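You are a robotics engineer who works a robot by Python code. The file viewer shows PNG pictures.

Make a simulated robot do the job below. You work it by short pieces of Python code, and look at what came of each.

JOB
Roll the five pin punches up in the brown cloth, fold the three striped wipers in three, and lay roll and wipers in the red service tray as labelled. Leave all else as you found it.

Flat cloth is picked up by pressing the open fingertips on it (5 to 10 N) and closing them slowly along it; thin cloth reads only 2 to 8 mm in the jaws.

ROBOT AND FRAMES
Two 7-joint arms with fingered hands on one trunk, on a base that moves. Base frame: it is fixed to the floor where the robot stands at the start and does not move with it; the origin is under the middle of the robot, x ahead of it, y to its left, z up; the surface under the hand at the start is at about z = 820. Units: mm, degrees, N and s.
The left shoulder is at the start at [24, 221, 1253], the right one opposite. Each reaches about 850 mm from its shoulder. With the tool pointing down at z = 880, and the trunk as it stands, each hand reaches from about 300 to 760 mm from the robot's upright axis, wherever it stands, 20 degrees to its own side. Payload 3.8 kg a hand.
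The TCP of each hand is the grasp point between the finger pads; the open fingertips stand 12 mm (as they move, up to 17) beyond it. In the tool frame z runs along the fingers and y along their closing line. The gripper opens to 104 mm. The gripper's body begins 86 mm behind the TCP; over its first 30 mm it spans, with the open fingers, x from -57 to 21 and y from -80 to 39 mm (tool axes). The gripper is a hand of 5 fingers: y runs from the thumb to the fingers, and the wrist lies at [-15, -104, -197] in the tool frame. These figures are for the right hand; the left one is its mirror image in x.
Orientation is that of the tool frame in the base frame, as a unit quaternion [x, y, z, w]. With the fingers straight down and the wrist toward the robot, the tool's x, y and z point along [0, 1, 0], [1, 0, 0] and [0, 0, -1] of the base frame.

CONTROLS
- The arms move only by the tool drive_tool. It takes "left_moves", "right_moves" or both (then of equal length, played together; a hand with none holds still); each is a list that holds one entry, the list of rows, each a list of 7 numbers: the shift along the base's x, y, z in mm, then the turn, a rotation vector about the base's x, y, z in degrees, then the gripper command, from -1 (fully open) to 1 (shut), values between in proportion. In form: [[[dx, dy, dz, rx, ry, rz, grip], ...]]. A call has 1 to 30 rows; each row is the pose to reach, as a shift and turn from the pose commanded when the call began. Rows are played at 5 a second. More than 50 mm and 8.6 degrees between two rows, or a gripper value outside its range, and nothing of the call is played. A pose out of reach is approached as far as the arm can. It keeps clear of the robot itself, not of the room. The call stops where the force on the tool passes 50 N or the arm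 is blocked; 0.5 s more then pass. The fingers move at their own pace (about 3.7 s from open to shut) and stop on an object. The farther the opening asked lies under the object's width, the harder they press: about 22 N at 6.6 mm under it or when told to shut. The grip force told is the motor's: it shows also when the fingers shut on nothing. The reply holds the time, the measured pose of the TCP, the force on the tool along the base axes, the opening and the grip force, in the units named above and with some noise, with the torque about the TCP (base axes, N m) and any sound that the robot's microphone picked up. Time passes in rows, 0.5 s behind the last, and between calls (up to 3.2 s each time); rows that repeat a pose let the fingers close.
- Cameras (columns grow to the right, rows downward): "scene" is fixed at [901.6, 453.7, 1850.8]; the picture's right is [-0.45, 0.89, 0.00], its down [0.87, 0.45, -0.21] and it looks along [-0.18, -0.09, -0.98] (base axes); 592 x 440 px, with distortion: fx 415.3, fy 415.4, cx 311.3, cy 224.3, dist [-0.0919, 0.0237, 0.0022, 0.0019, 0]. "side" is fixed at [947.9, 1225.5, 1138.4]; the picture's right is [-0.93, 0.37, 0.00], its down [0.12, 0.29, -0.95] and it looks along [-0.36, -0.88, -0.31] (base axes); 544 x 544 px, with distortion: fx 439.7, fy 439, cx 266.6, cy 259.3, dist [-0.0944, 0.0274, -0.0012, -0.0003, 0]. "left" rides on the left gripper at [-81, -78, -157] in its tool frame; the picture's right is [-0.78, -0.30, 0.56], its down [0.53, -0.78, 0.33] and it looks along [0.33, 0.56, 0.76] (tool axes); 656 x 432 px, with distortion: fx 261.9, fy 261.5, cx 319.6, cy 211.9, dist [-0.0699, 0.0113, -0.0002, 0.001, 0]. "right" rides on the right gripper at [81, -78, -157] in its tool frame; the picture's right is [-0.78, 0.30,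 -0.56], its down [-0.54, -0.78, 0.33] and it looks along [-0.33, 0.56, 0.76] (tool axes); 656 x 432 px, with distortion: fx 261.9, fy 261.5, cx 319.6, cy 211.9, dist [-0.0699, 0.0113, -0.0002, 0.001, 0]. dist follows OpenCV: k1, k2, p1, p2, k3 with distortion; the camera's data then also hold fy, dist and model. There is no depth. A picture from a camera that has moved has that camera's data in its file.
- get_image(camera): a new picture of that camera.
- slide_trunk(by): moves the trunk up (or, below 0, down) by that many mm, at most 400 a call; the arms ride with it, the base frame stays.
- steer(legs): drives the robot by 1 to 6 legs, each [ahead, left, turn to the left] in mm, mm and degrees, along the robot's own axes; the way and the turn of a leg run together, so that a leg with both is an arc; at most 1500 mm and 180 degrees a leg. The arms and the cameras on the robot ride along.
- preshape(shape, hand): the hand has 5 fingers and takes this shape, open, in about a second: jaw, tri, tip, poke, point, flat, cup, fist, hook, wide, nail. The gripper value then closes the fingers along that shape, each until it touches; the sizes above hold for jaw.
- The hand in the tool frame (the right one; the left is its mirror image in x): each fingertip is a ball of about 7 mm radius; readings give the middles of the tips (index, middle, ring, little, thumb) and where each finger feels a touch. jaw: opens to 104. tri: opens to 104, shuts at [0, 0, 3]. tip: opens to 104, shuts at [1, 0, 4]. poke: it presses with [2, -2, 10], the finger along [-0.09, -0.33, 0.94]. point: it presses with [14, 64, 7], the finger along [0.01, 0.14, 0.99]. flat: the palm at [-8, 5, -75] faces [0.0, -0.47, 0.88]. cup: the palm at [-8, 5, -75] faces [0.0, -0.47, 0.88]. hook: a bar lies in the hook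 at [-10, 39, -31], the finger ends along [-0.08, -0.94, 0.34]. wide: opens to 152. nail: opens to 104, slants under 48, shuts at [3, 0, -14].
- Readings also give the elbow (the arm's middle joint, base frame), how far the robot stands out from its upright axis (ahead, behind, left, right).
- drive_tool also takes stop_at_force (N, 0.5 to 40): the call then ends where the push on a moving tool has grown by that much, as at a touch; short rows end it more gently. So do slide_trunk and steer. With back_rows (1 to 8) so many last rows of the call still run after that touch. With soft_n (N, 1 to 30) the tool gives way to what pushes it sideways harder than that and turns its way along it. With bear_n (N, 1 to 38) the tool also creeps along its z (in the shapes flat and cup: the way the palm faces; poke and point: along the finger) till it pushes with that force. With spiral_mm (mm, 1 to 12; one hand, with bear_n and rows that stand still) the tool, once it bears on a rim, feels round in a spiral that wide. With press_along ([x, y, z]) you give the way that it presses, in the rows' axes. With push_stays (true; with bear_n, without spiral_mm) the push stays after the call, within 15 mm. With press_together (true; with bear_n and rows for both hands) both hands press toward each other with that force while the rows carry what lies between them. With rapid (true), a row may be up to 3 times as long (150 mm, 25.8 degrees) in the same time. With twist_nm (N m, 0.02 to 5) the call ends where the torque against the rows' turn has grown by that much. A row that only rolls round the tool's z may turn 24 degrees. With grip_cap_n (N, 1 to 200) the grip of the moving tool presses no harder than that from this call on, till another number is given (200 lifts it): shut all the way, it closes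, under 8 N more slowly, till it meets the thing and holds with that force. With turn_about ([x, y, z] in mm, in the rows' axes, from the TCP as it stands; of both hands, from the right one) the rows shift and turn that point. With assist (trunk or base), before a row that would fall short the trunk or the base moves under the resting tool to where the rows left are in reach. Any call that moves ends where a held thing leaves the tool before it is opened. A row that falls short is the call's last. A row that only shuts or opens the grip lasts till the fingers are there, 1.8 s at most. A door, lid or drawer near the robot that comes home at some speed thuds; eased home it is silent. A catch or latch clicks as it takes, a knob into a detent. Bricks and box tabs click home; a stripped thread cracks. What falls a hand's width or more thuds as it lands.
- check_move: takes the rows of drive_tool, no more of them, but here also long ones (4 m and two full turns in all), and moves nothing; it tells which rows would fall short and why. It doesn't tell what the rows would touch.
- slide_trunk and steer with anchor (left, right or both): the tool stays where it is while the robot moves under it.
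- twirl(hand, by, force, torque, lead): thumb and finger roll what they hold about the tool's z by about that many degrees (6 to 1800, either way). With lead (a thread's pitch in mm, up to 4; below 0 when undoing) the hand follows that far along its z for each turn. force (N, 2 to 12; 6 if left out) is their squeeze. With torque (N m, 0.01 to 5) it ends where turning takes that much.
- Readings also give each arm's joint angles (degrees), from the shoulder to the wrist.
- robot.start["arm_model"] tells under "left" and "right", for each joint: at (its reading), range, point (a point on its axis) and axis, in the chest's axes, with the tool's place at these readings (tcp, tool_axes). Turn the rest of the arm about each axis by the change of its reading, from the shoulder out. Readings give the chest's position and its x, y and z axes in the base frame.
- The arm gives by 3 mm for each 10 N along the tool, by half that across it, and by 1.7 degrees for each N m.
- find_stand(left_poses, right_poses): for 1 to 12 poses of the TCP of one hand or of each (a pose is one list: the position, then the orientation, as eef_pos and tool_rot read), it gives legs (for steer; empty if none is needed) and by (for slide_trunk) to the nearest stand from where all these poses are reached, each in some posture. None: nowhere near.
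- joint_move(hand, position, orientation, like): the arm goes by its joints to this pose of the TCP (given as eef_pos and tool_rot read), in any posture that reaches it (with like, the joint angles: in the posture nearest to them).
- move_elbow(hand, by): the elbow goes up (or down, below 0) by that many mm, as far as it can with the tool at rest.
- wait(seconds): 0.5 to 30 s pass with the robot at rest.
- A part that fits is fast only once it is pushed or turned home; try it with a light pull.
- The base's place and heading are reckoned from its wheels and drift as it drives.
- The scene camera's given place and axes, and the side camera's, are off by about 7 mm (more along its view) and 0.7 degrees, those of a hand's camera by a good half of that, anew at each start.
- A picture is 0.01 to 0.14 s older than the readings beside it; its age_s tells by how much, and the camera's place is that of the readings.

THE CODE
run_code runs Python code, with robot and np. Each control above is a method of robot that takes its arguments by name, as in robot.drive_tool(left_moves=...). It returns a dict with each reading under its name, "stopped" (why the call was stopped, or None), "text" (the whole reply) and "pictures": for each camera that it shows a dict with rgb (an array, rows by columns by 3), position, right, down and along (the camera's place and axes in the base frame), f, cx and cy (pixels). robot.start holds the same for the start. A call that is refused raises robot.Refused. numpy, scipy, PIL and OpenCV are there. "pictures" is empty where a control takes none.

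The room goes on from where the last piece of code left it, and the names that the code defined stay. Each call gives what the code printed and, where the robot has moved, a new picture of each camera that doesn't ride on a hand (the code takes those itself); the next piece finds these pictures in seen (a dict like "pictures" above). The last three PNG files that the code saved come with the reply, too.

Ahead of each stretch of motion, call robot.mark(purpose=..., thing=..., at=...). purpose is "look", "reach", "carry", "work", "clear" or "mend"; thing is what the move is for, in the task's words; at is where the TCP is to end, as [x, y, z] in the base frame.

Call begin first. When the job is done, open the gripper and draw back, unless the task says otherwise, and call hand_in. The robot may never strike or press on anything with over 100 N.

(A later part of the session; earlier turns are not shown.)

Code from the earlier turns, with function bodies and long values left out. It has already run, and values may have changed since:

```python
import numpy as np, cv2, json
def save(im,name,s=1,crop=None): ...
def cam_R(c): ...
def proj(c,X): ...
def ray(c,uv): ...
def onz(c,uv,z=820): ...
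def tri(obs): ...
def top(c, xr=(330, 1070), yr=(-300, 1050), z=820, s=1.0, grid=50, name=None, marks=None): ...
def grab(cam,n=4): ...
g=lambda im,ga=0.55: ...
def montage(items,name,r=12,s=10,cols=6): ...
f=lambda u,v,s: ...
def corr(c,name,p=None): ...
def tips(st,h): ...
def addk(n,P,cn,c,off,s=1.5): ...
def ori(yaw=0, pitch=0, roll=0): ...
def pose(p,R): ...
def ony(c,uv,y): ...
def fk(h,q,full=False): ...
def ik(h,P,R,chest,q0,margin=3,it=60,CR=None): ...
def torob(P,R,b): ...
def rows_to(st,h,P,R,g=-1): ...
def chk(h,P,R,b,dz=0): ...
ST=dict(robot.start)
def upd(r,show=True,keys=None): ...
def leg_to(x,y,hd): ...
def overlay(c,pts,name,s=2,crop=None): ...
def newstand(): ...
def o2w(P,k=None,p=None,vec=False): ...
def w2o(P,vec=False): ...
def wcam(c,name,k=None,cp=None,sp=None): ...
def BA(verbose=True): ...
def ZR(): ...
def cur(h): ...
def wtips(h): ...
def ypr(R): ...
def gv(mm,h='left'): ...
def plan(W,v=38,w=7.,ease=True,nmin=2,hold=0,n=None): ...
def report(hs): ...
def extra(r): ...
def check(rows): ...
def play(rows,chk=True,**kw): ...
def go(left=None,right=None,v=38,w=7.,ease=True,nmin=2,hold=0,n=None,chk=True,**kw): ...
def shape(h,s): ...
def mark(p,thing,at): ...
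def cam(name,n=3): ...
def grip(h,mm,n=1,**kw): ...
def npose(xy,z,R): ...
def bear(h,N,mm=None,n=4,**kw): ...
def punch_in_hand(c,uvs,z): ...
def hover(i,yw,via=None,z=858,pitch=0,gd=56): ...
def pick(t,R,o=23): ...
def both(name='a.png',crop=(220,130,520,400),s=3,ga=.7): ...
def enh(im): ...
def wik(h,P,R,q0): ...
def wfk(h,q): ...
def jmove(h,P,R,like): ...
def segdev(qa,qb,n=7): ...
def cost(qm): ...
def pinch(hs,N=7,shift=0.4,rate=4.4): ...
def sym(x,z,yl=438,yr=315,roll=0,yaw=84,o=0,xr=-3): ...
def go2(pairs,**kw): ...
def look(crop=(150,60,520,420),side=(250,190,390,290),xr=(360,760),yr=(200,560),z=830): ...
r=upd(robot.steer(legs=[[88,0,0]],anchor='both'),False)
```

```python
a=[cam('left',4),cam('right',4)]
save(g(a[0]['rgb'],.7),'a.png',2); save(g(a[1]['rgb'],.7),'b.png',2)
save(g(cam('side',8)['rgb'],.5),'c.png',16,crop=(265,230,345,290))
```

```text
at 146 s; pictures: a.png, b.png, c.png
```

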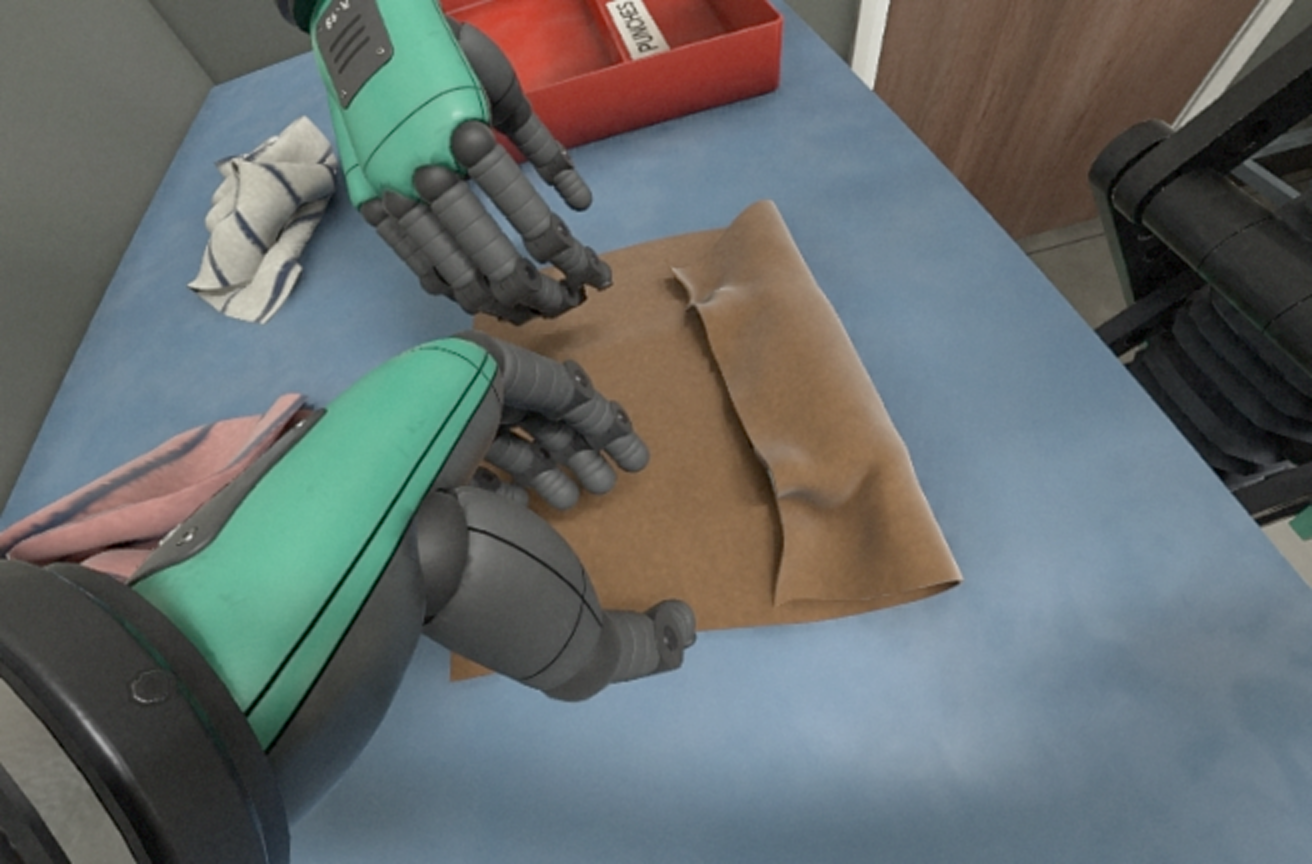

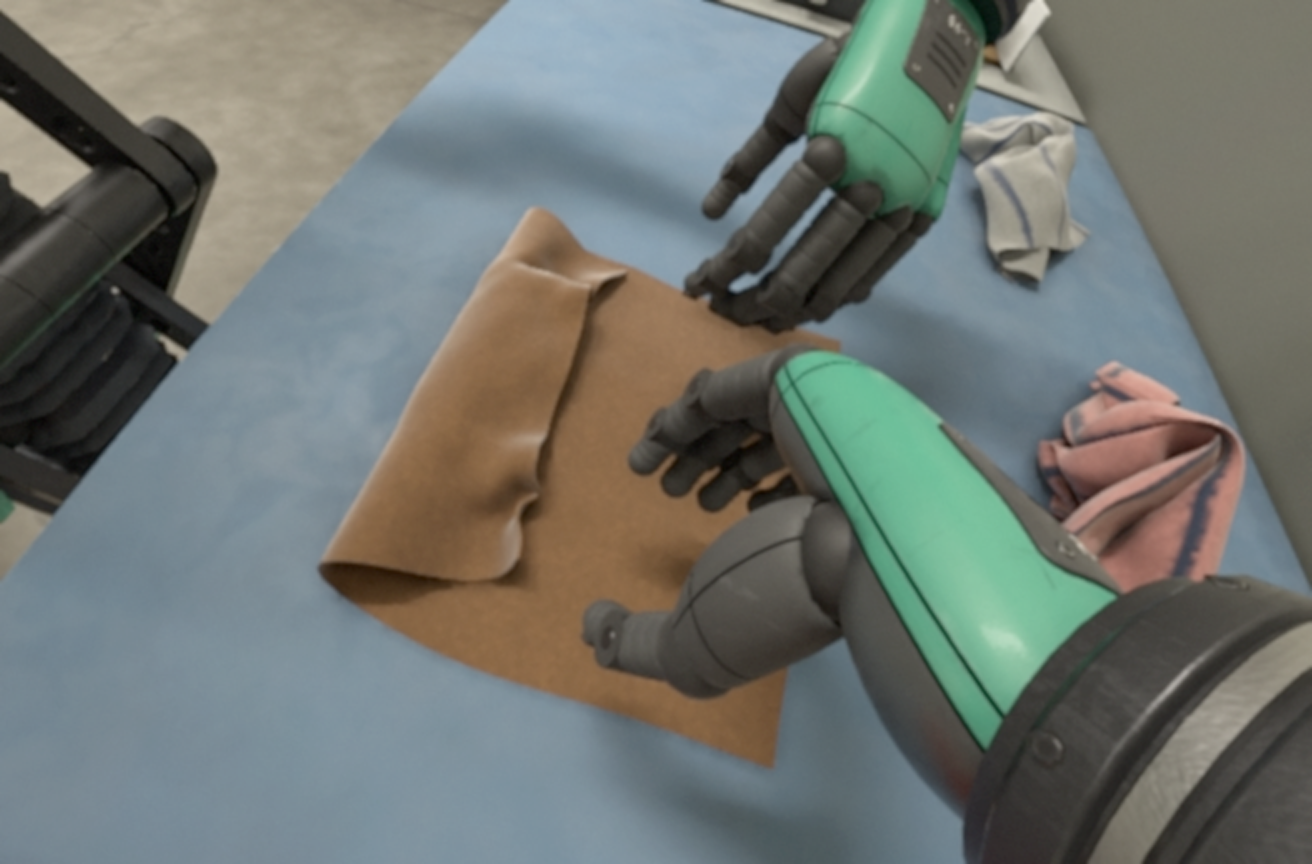

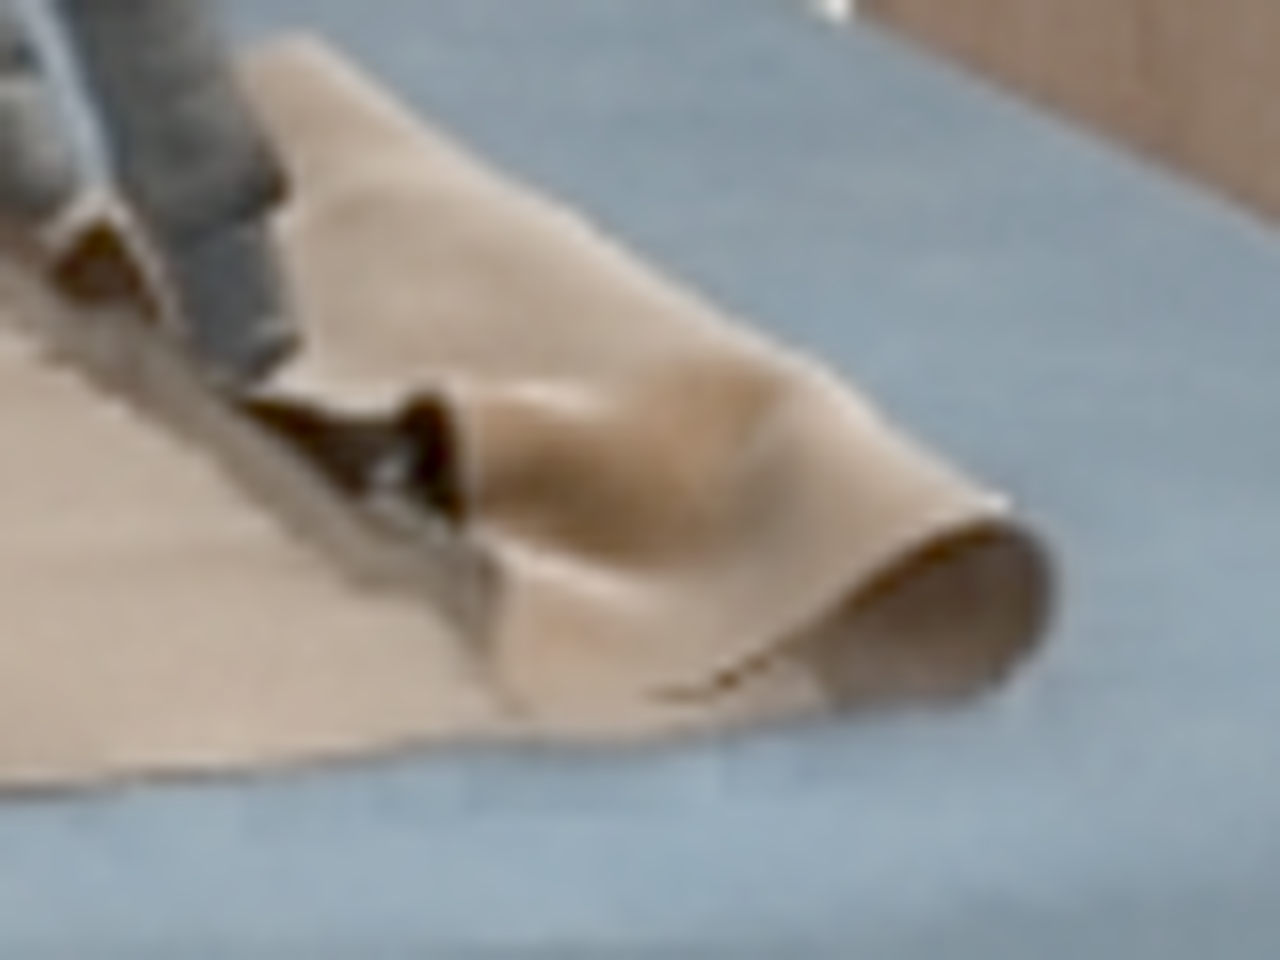

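```python
def ft(F,T,y=378,yaw=-3,o=None):
    F=np.array(F,float);T=np.array(T,float); d=F-T
    R=ori(yaw,np.degrees(np.arctan2(d[1],d[0]))+1); m=(F+T)/2
    return (np.array([m[0],y,m[1]])-R.apply([0,0,3.5]),R,np.linalg.norm(d)-14.5 if o is None else o)
mark('reach','brown cloth',[524,378,836])
p1=ft((560,885),(490,868)); p2=ft((559,846),(489,829))
go(left=[([580,420,895],ori(-45,5),54),p1,p2],right=[([630,250,888],ori(84,0,15),48),([640,225,890],ori(84,0,10),48),([645,220,890],ori(84,0,10),48)],v=24)
print(wtips('left'))
def look2(side=(250,200,360,295)):
    a=[cam('left',2),cam('right',2)]
    save(np.hstack([g(a[0]['rgb'],.7)[60:400,200:560],g(a[1]['rgb'],.7)[20:360,40:400]]),'a.png',2.5)
    cs_=cam('side',5); save(g(cs_['rgb'],.55),'c.png',1200/(side[2]-side[0]),crop=side)
    sc=cam('scene',2); top(sc,xr=(400,780),yr=(190,540),z=830,s=2.3,grid=20,name='b.png'); return a,cs_,sc
_=look2()
```

```text
> left joints allow a turn about the tool's z of: [280.0, -40.0]
  > right joints allow a turn about the tool's z of: [210.0, -40.0]
left W [523.  377.9 841.2] ypr [-3.2 14.9  0.1] F [0.2, 0.0, 0.5] open 56.5 gf 0.1 q [5, 18, -53, 115, -29, -71, 57] elb [185. 667. 969.]
right W [645.2 220.6 890.4] ypr [83.8  0.3 10. ] F [0.2, 0.3, 0.4] open 48.2 gf 0.1 q [47, 27, -36, 65, 80, -88, -64] elb [ 363.   37. 1078.]
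[[557.3 370.3 846.4]
 [559.6 386.8 847.1]
 [559.4 403.9 850.7]
 [558.7 418.3 863.2]
 [487.2 380.2 829.2]]
at 150 s; pictures: scene, side, a.png, c.png, b.png
```

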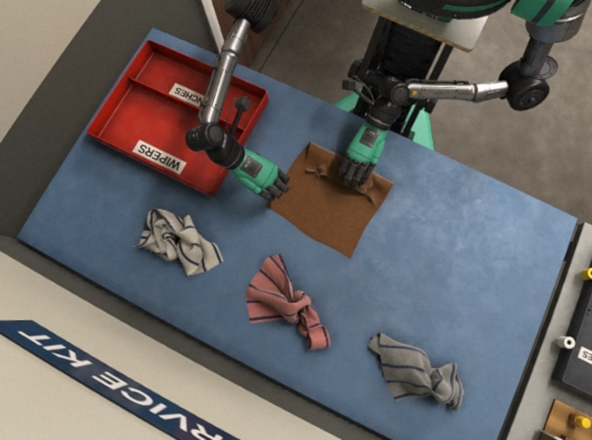

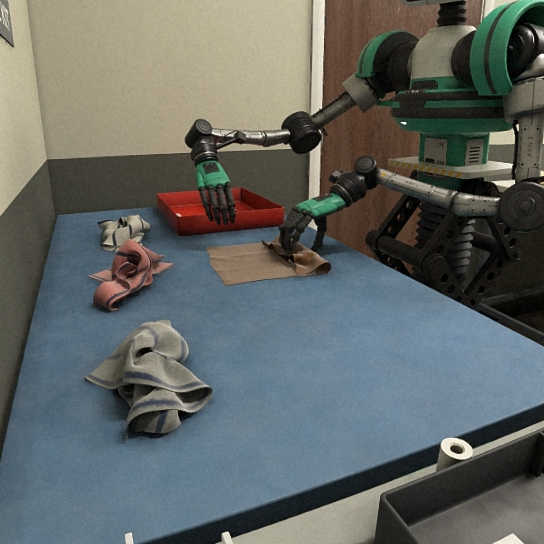

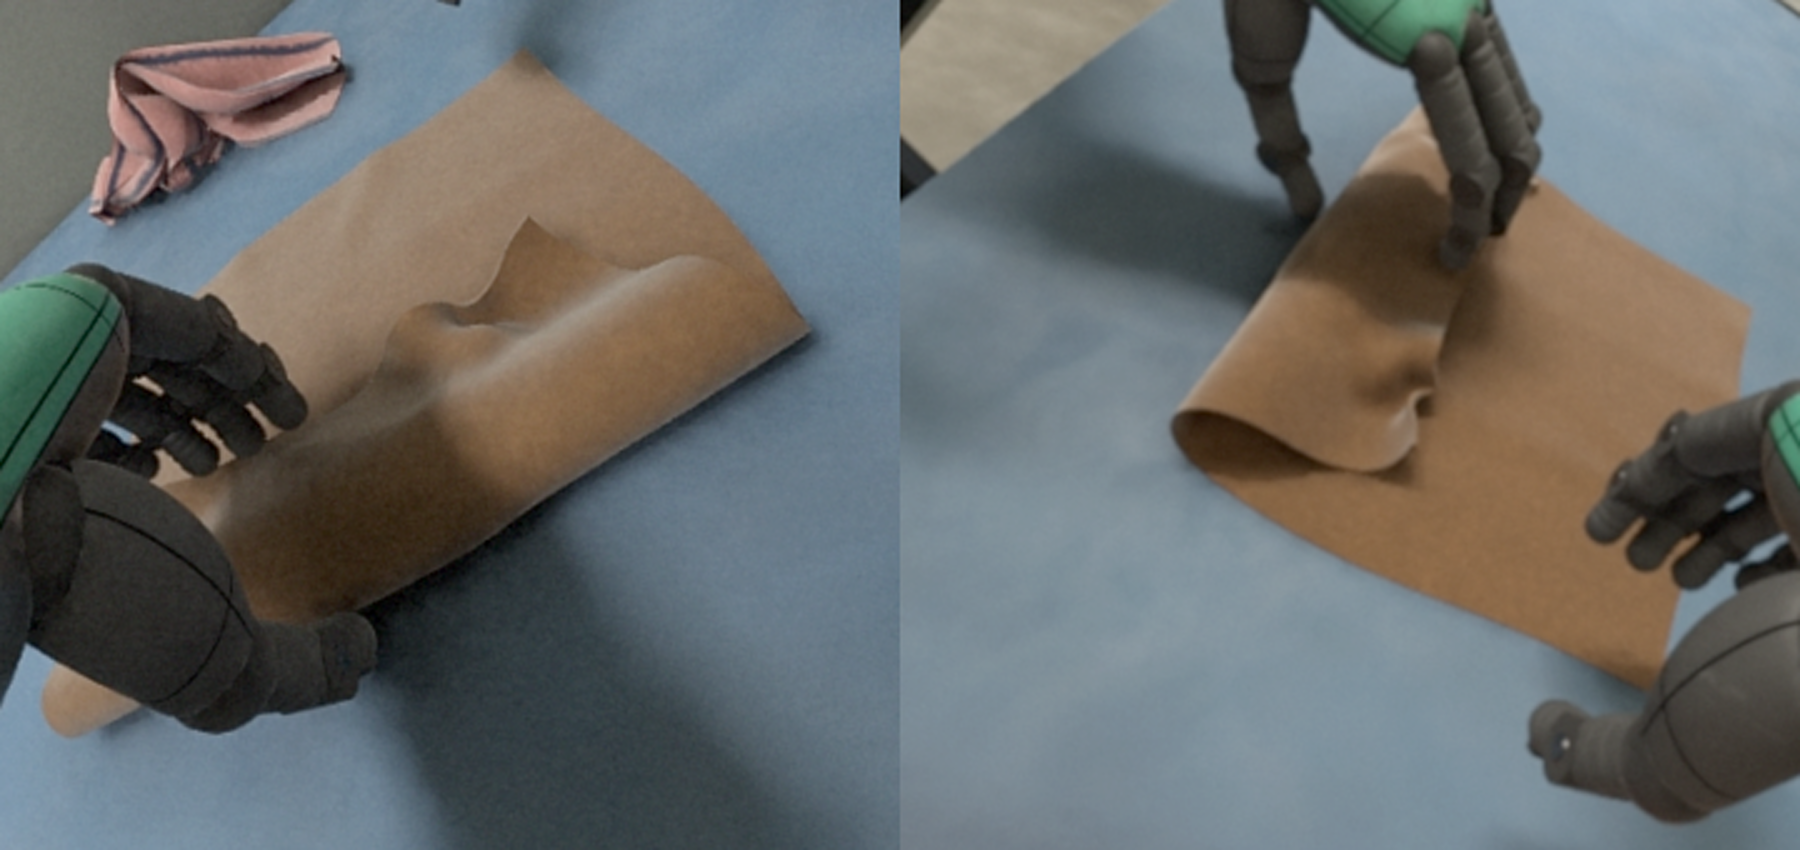

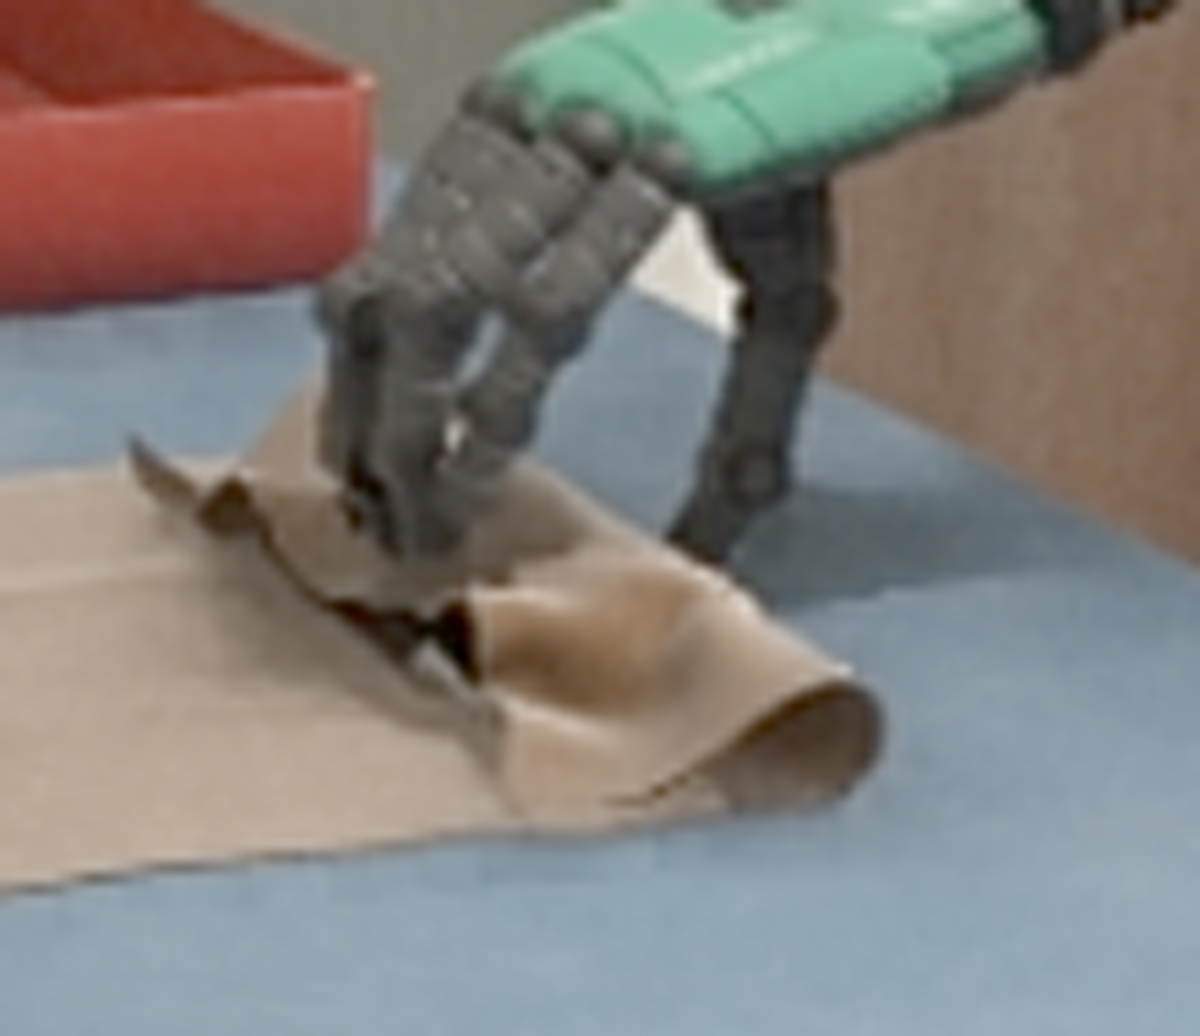

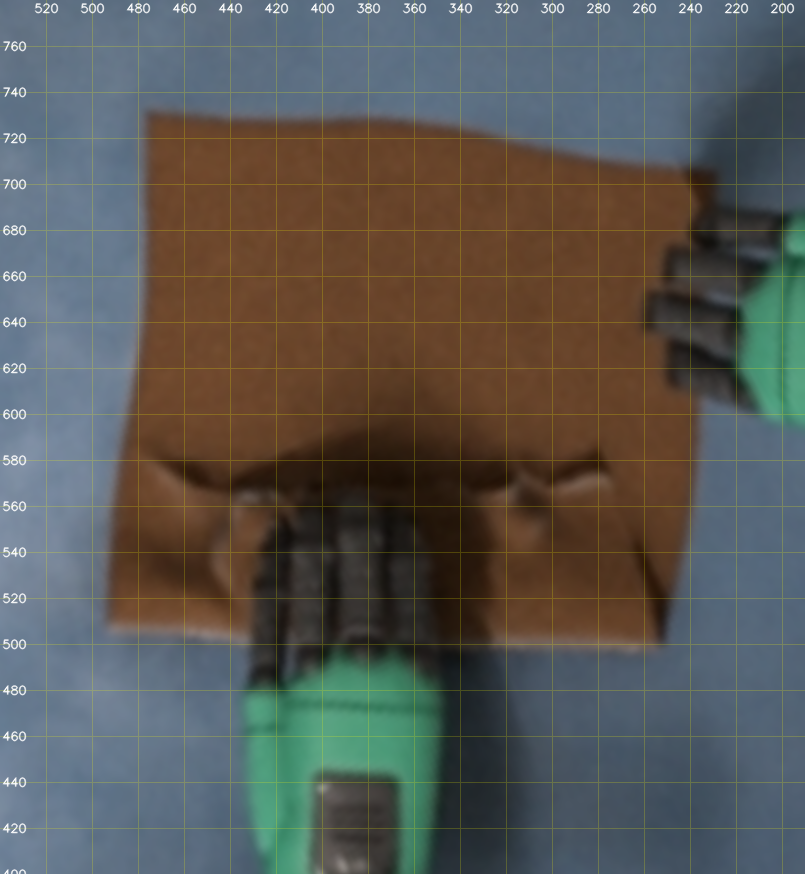

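```python
mark('work','brown cloth',[520,378,832])
r=go(left=[ft((559,834),(489,827))],n=5,ease=False,stop_at_force=2.0,chk=False)
print(wtips('left'))
_=look2()
```

```text
> left joints allow a turn about the tool's z of: [260.0, -50.0]
  > stopped in row 5 (left hand): the force on the tool changed by as much as was asked; the commanded pose now lies on the row's line, as far along as the tool got
STOPPED stopped in row 5 (left hand): the force on the tool changed by as much as was asked; the commanded pose now lies on the row's line, as far along as the tool got
left W [524.2 378.8 835.5] ypr [-3.1  7.9  0.4] F [-0.2, 0.3, 1.5] open 55.4 gf 0.1 q [7, 16, -51, 114, -21, -75, 52] elb [197. 657. 968.]
[[558.9 371.2 836.4]
 [560.3 387.3 836.9]
 [559.6 405.2 840.8]
 [562.  418.6 853.1]
 [489.3 380.4 826.7]]
at 151 s; pictures: scene, side, a.png, c.png, b.png
```

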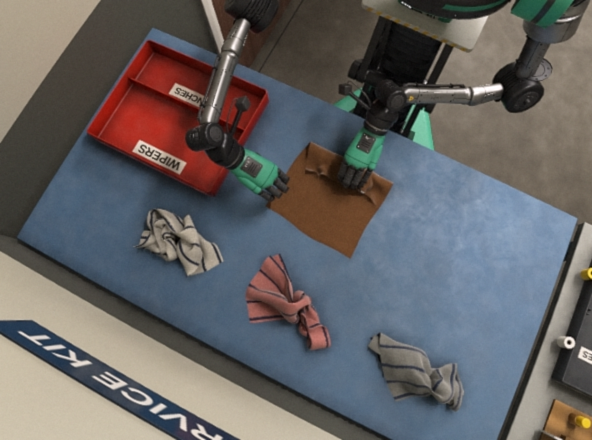

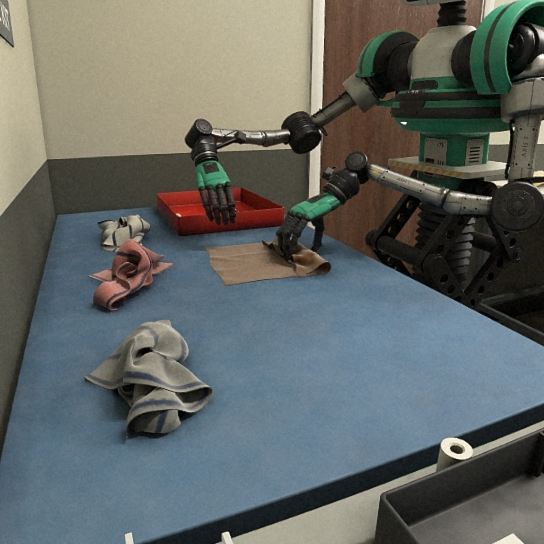

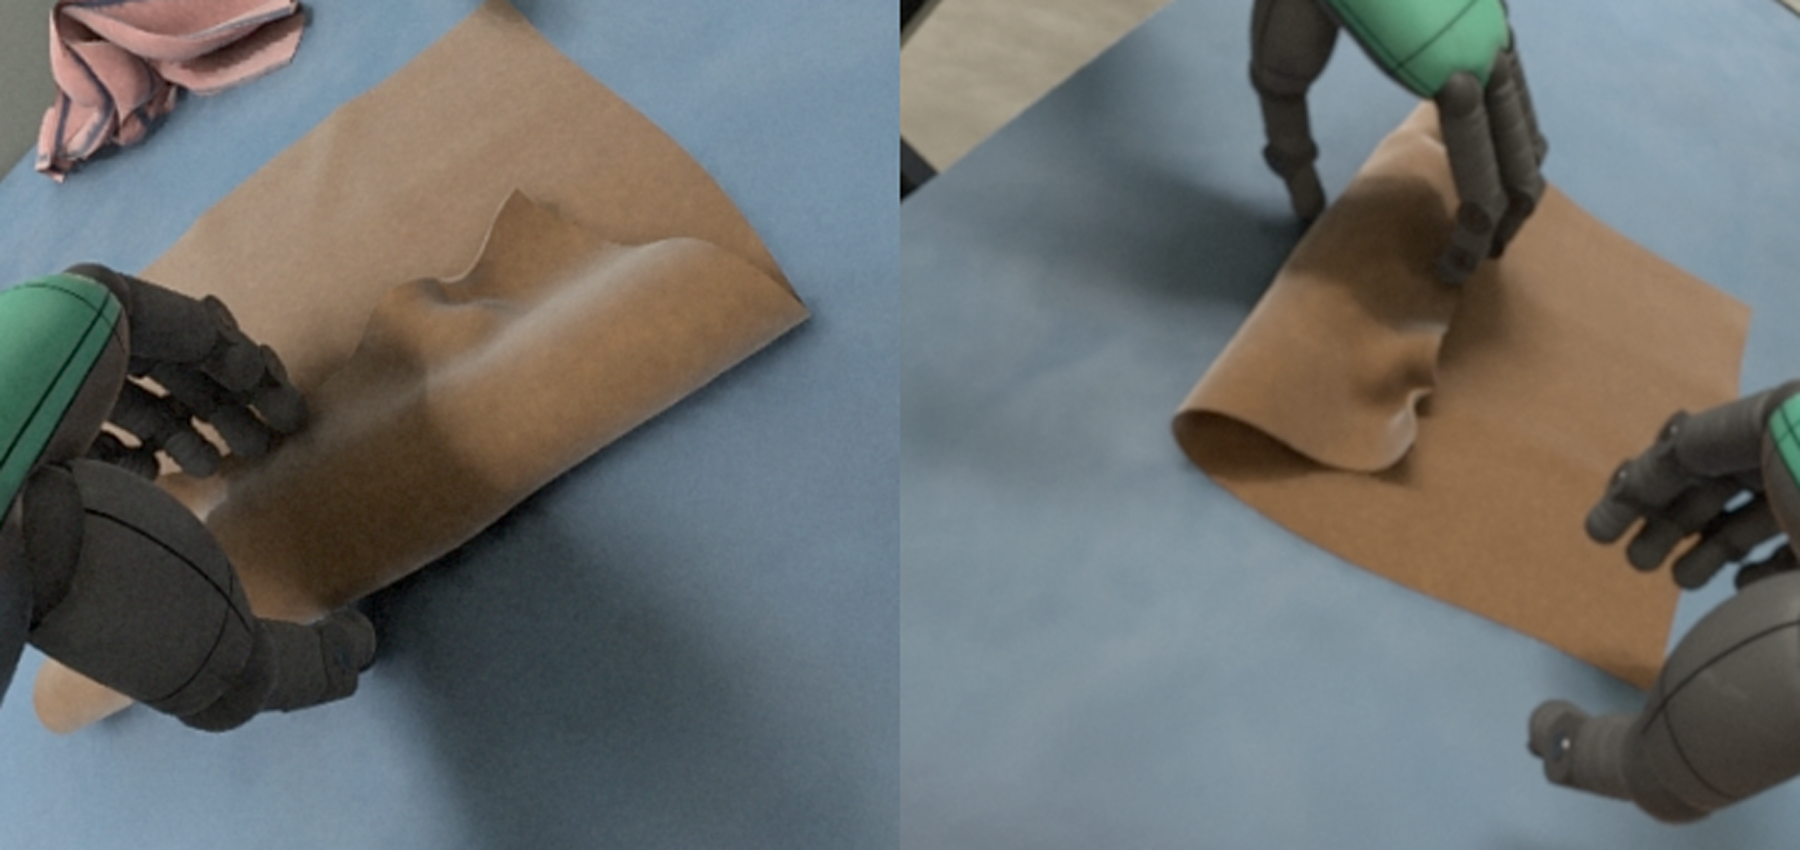

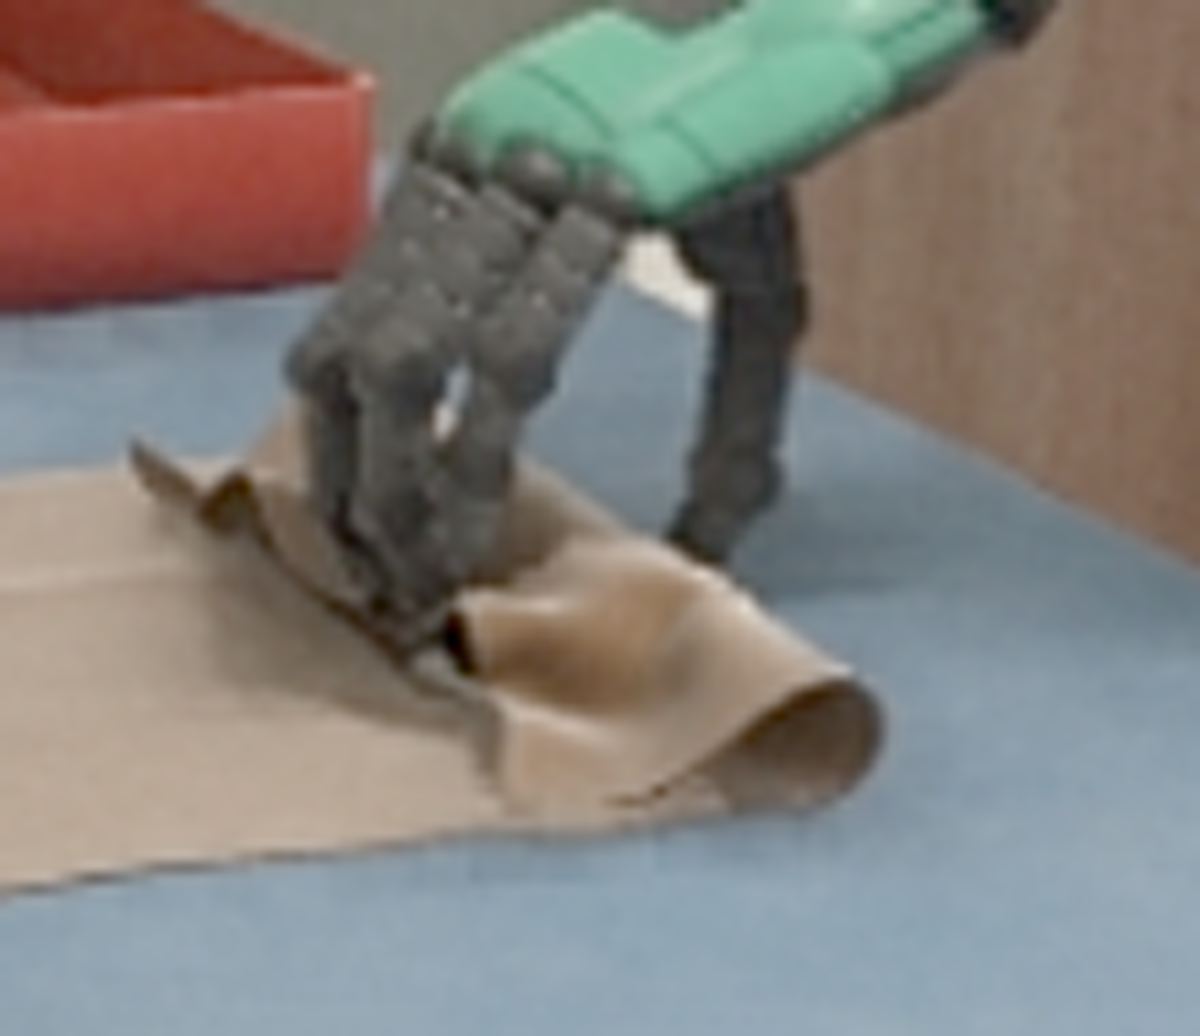

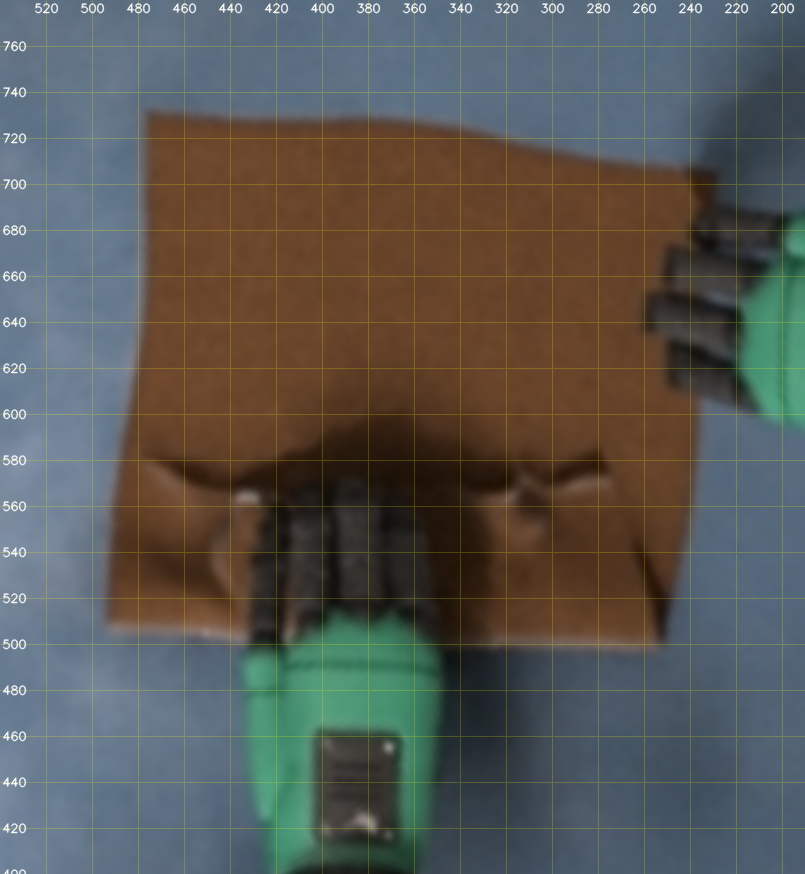

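```python
r=go(left=[ft((568,835.5),(491,827)),ft((576,832.5),(493,827)),ft((581,828),(494,827))],n=8,ease=False,chk=False)
print(wtips('left'))
_=look2()
```

```text
> left joints allow a turn about the tool's z of: [240.0, -60.0]
left W [537.1 376.6 831. ] ypr [-3.   2.3 -0.6] F [0.0, 0.1, -0.1] open 71.3 gf 0.1 q [10, 14, -48, 110, -13, -78, 48] elb [214. 645. 969.]
[[580.2 368.7 829.5]
 [580.6 385.5 828.3]
 [581.7 402.2 832.6]
 [584.1 416.9 845.4]
 [492.6 378.9 827.2]]
at 153 s; pictures: scene, side, a.png, c.png, b.png
```

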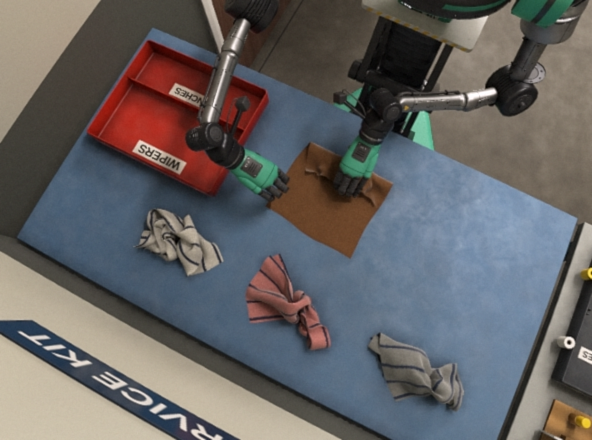

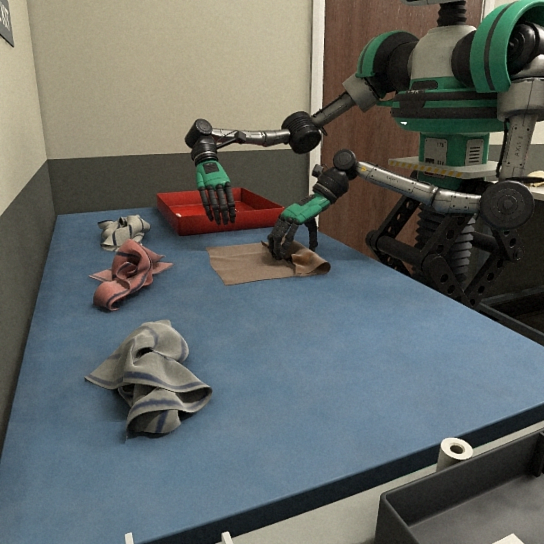

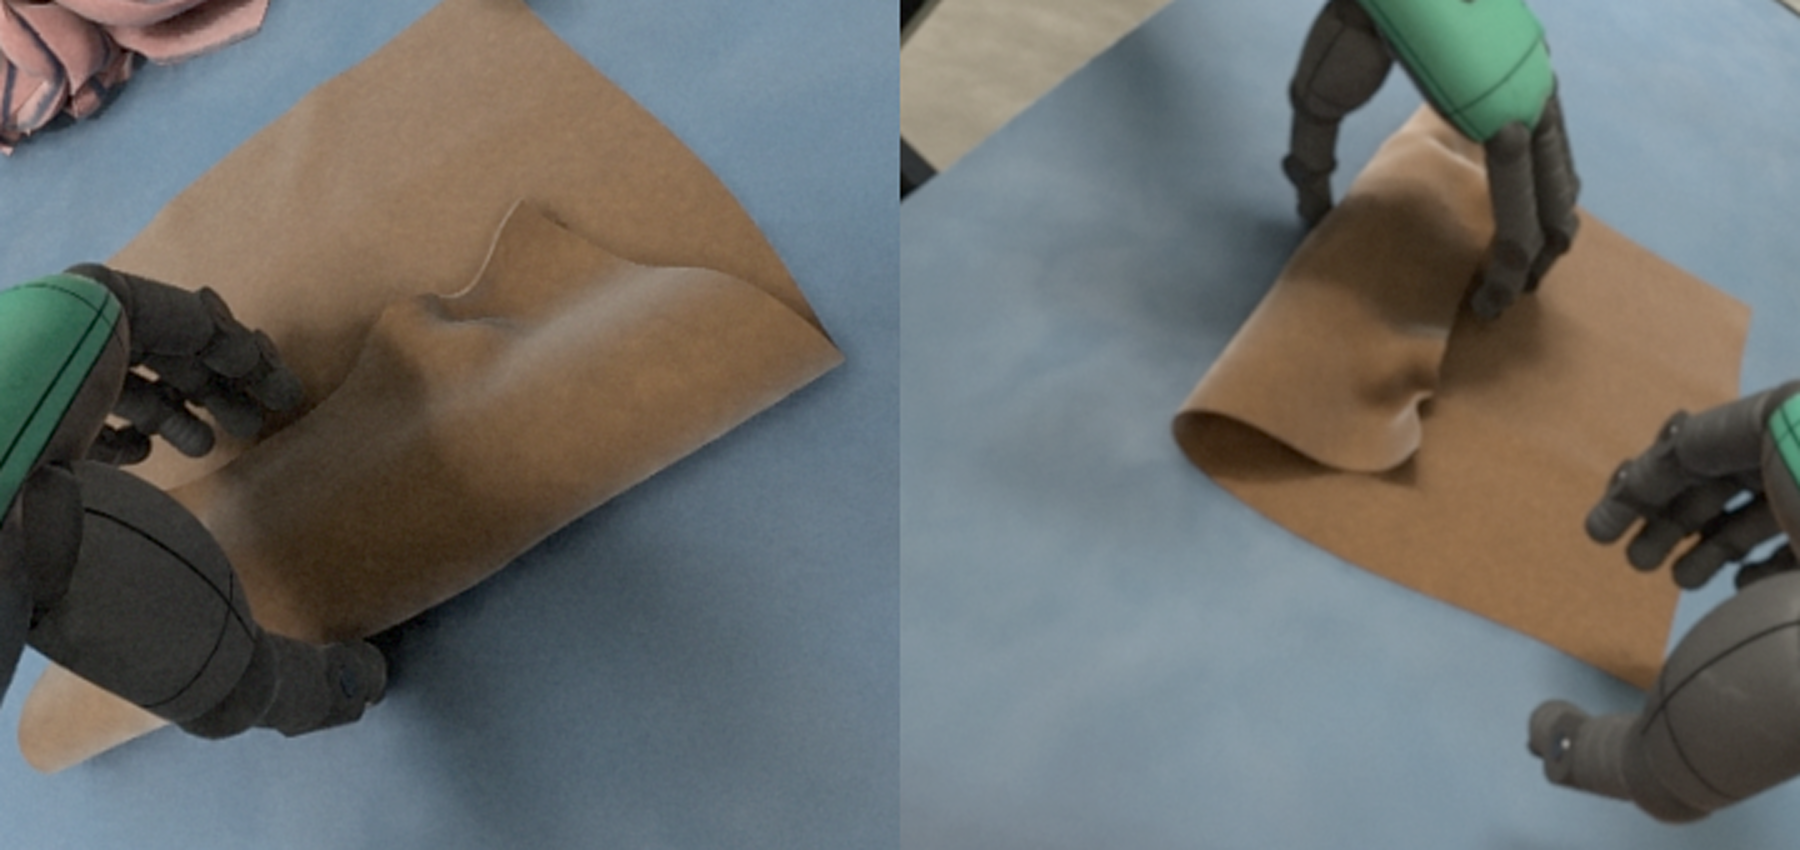

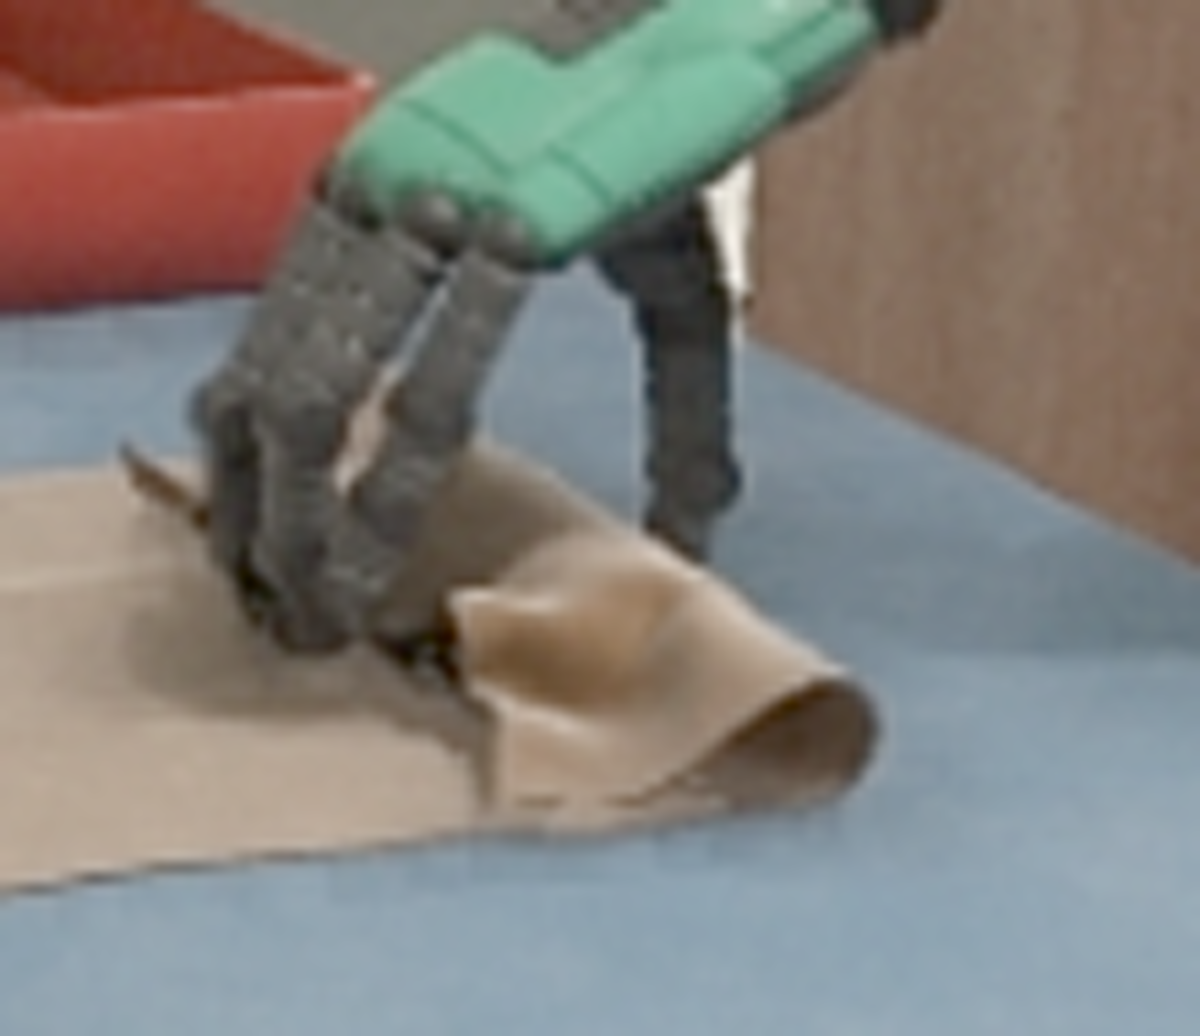

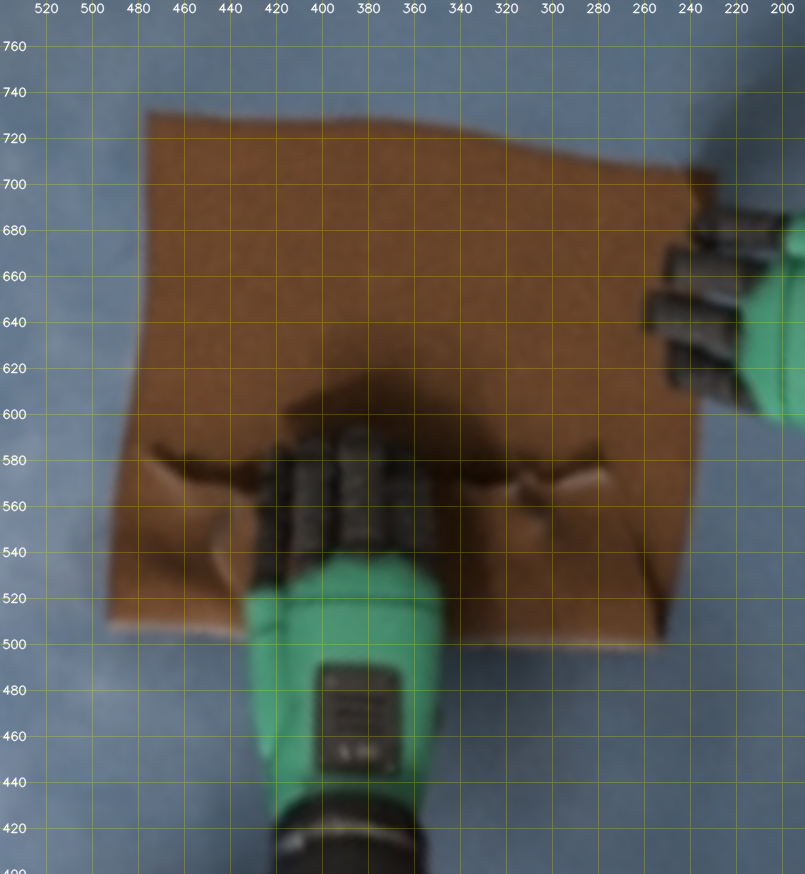

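```python
r=go(left=[ft((575,831),(494,827.5)),ft((562,830),(494,827.5)),ft((548,829),(494,827.5))],n=9,ease=False,hold=1,chk=False,grip_cap_n=12)
print(wtips('left'))
_=look2()
```

```text
> left_touch: [[-6.3, 26.4, 8.5], [12.4, 28.7, 11.0], -, -, -]
  > left joints allow a turn about the tool's z of: [240.0, -60.0]
left W [522.4 379.6 835.2] ypr [-2.9  3.3  0.5] F [2.6, -0.5, 5.9] open 42.5 gf 4.8 q [8, 15, -49, 113, -16, -79, 49] elb [203. 649. 967.]
[[551.2 372.1 833.2]
 [553.7 389.  834.4]
 [547.2 406.5 836.7]
 [549.1 419.7 848.5]
 [496.2 380.6 831.7]]
at 156 s; pictures: scene, side, a.png, c.png, b.png
```

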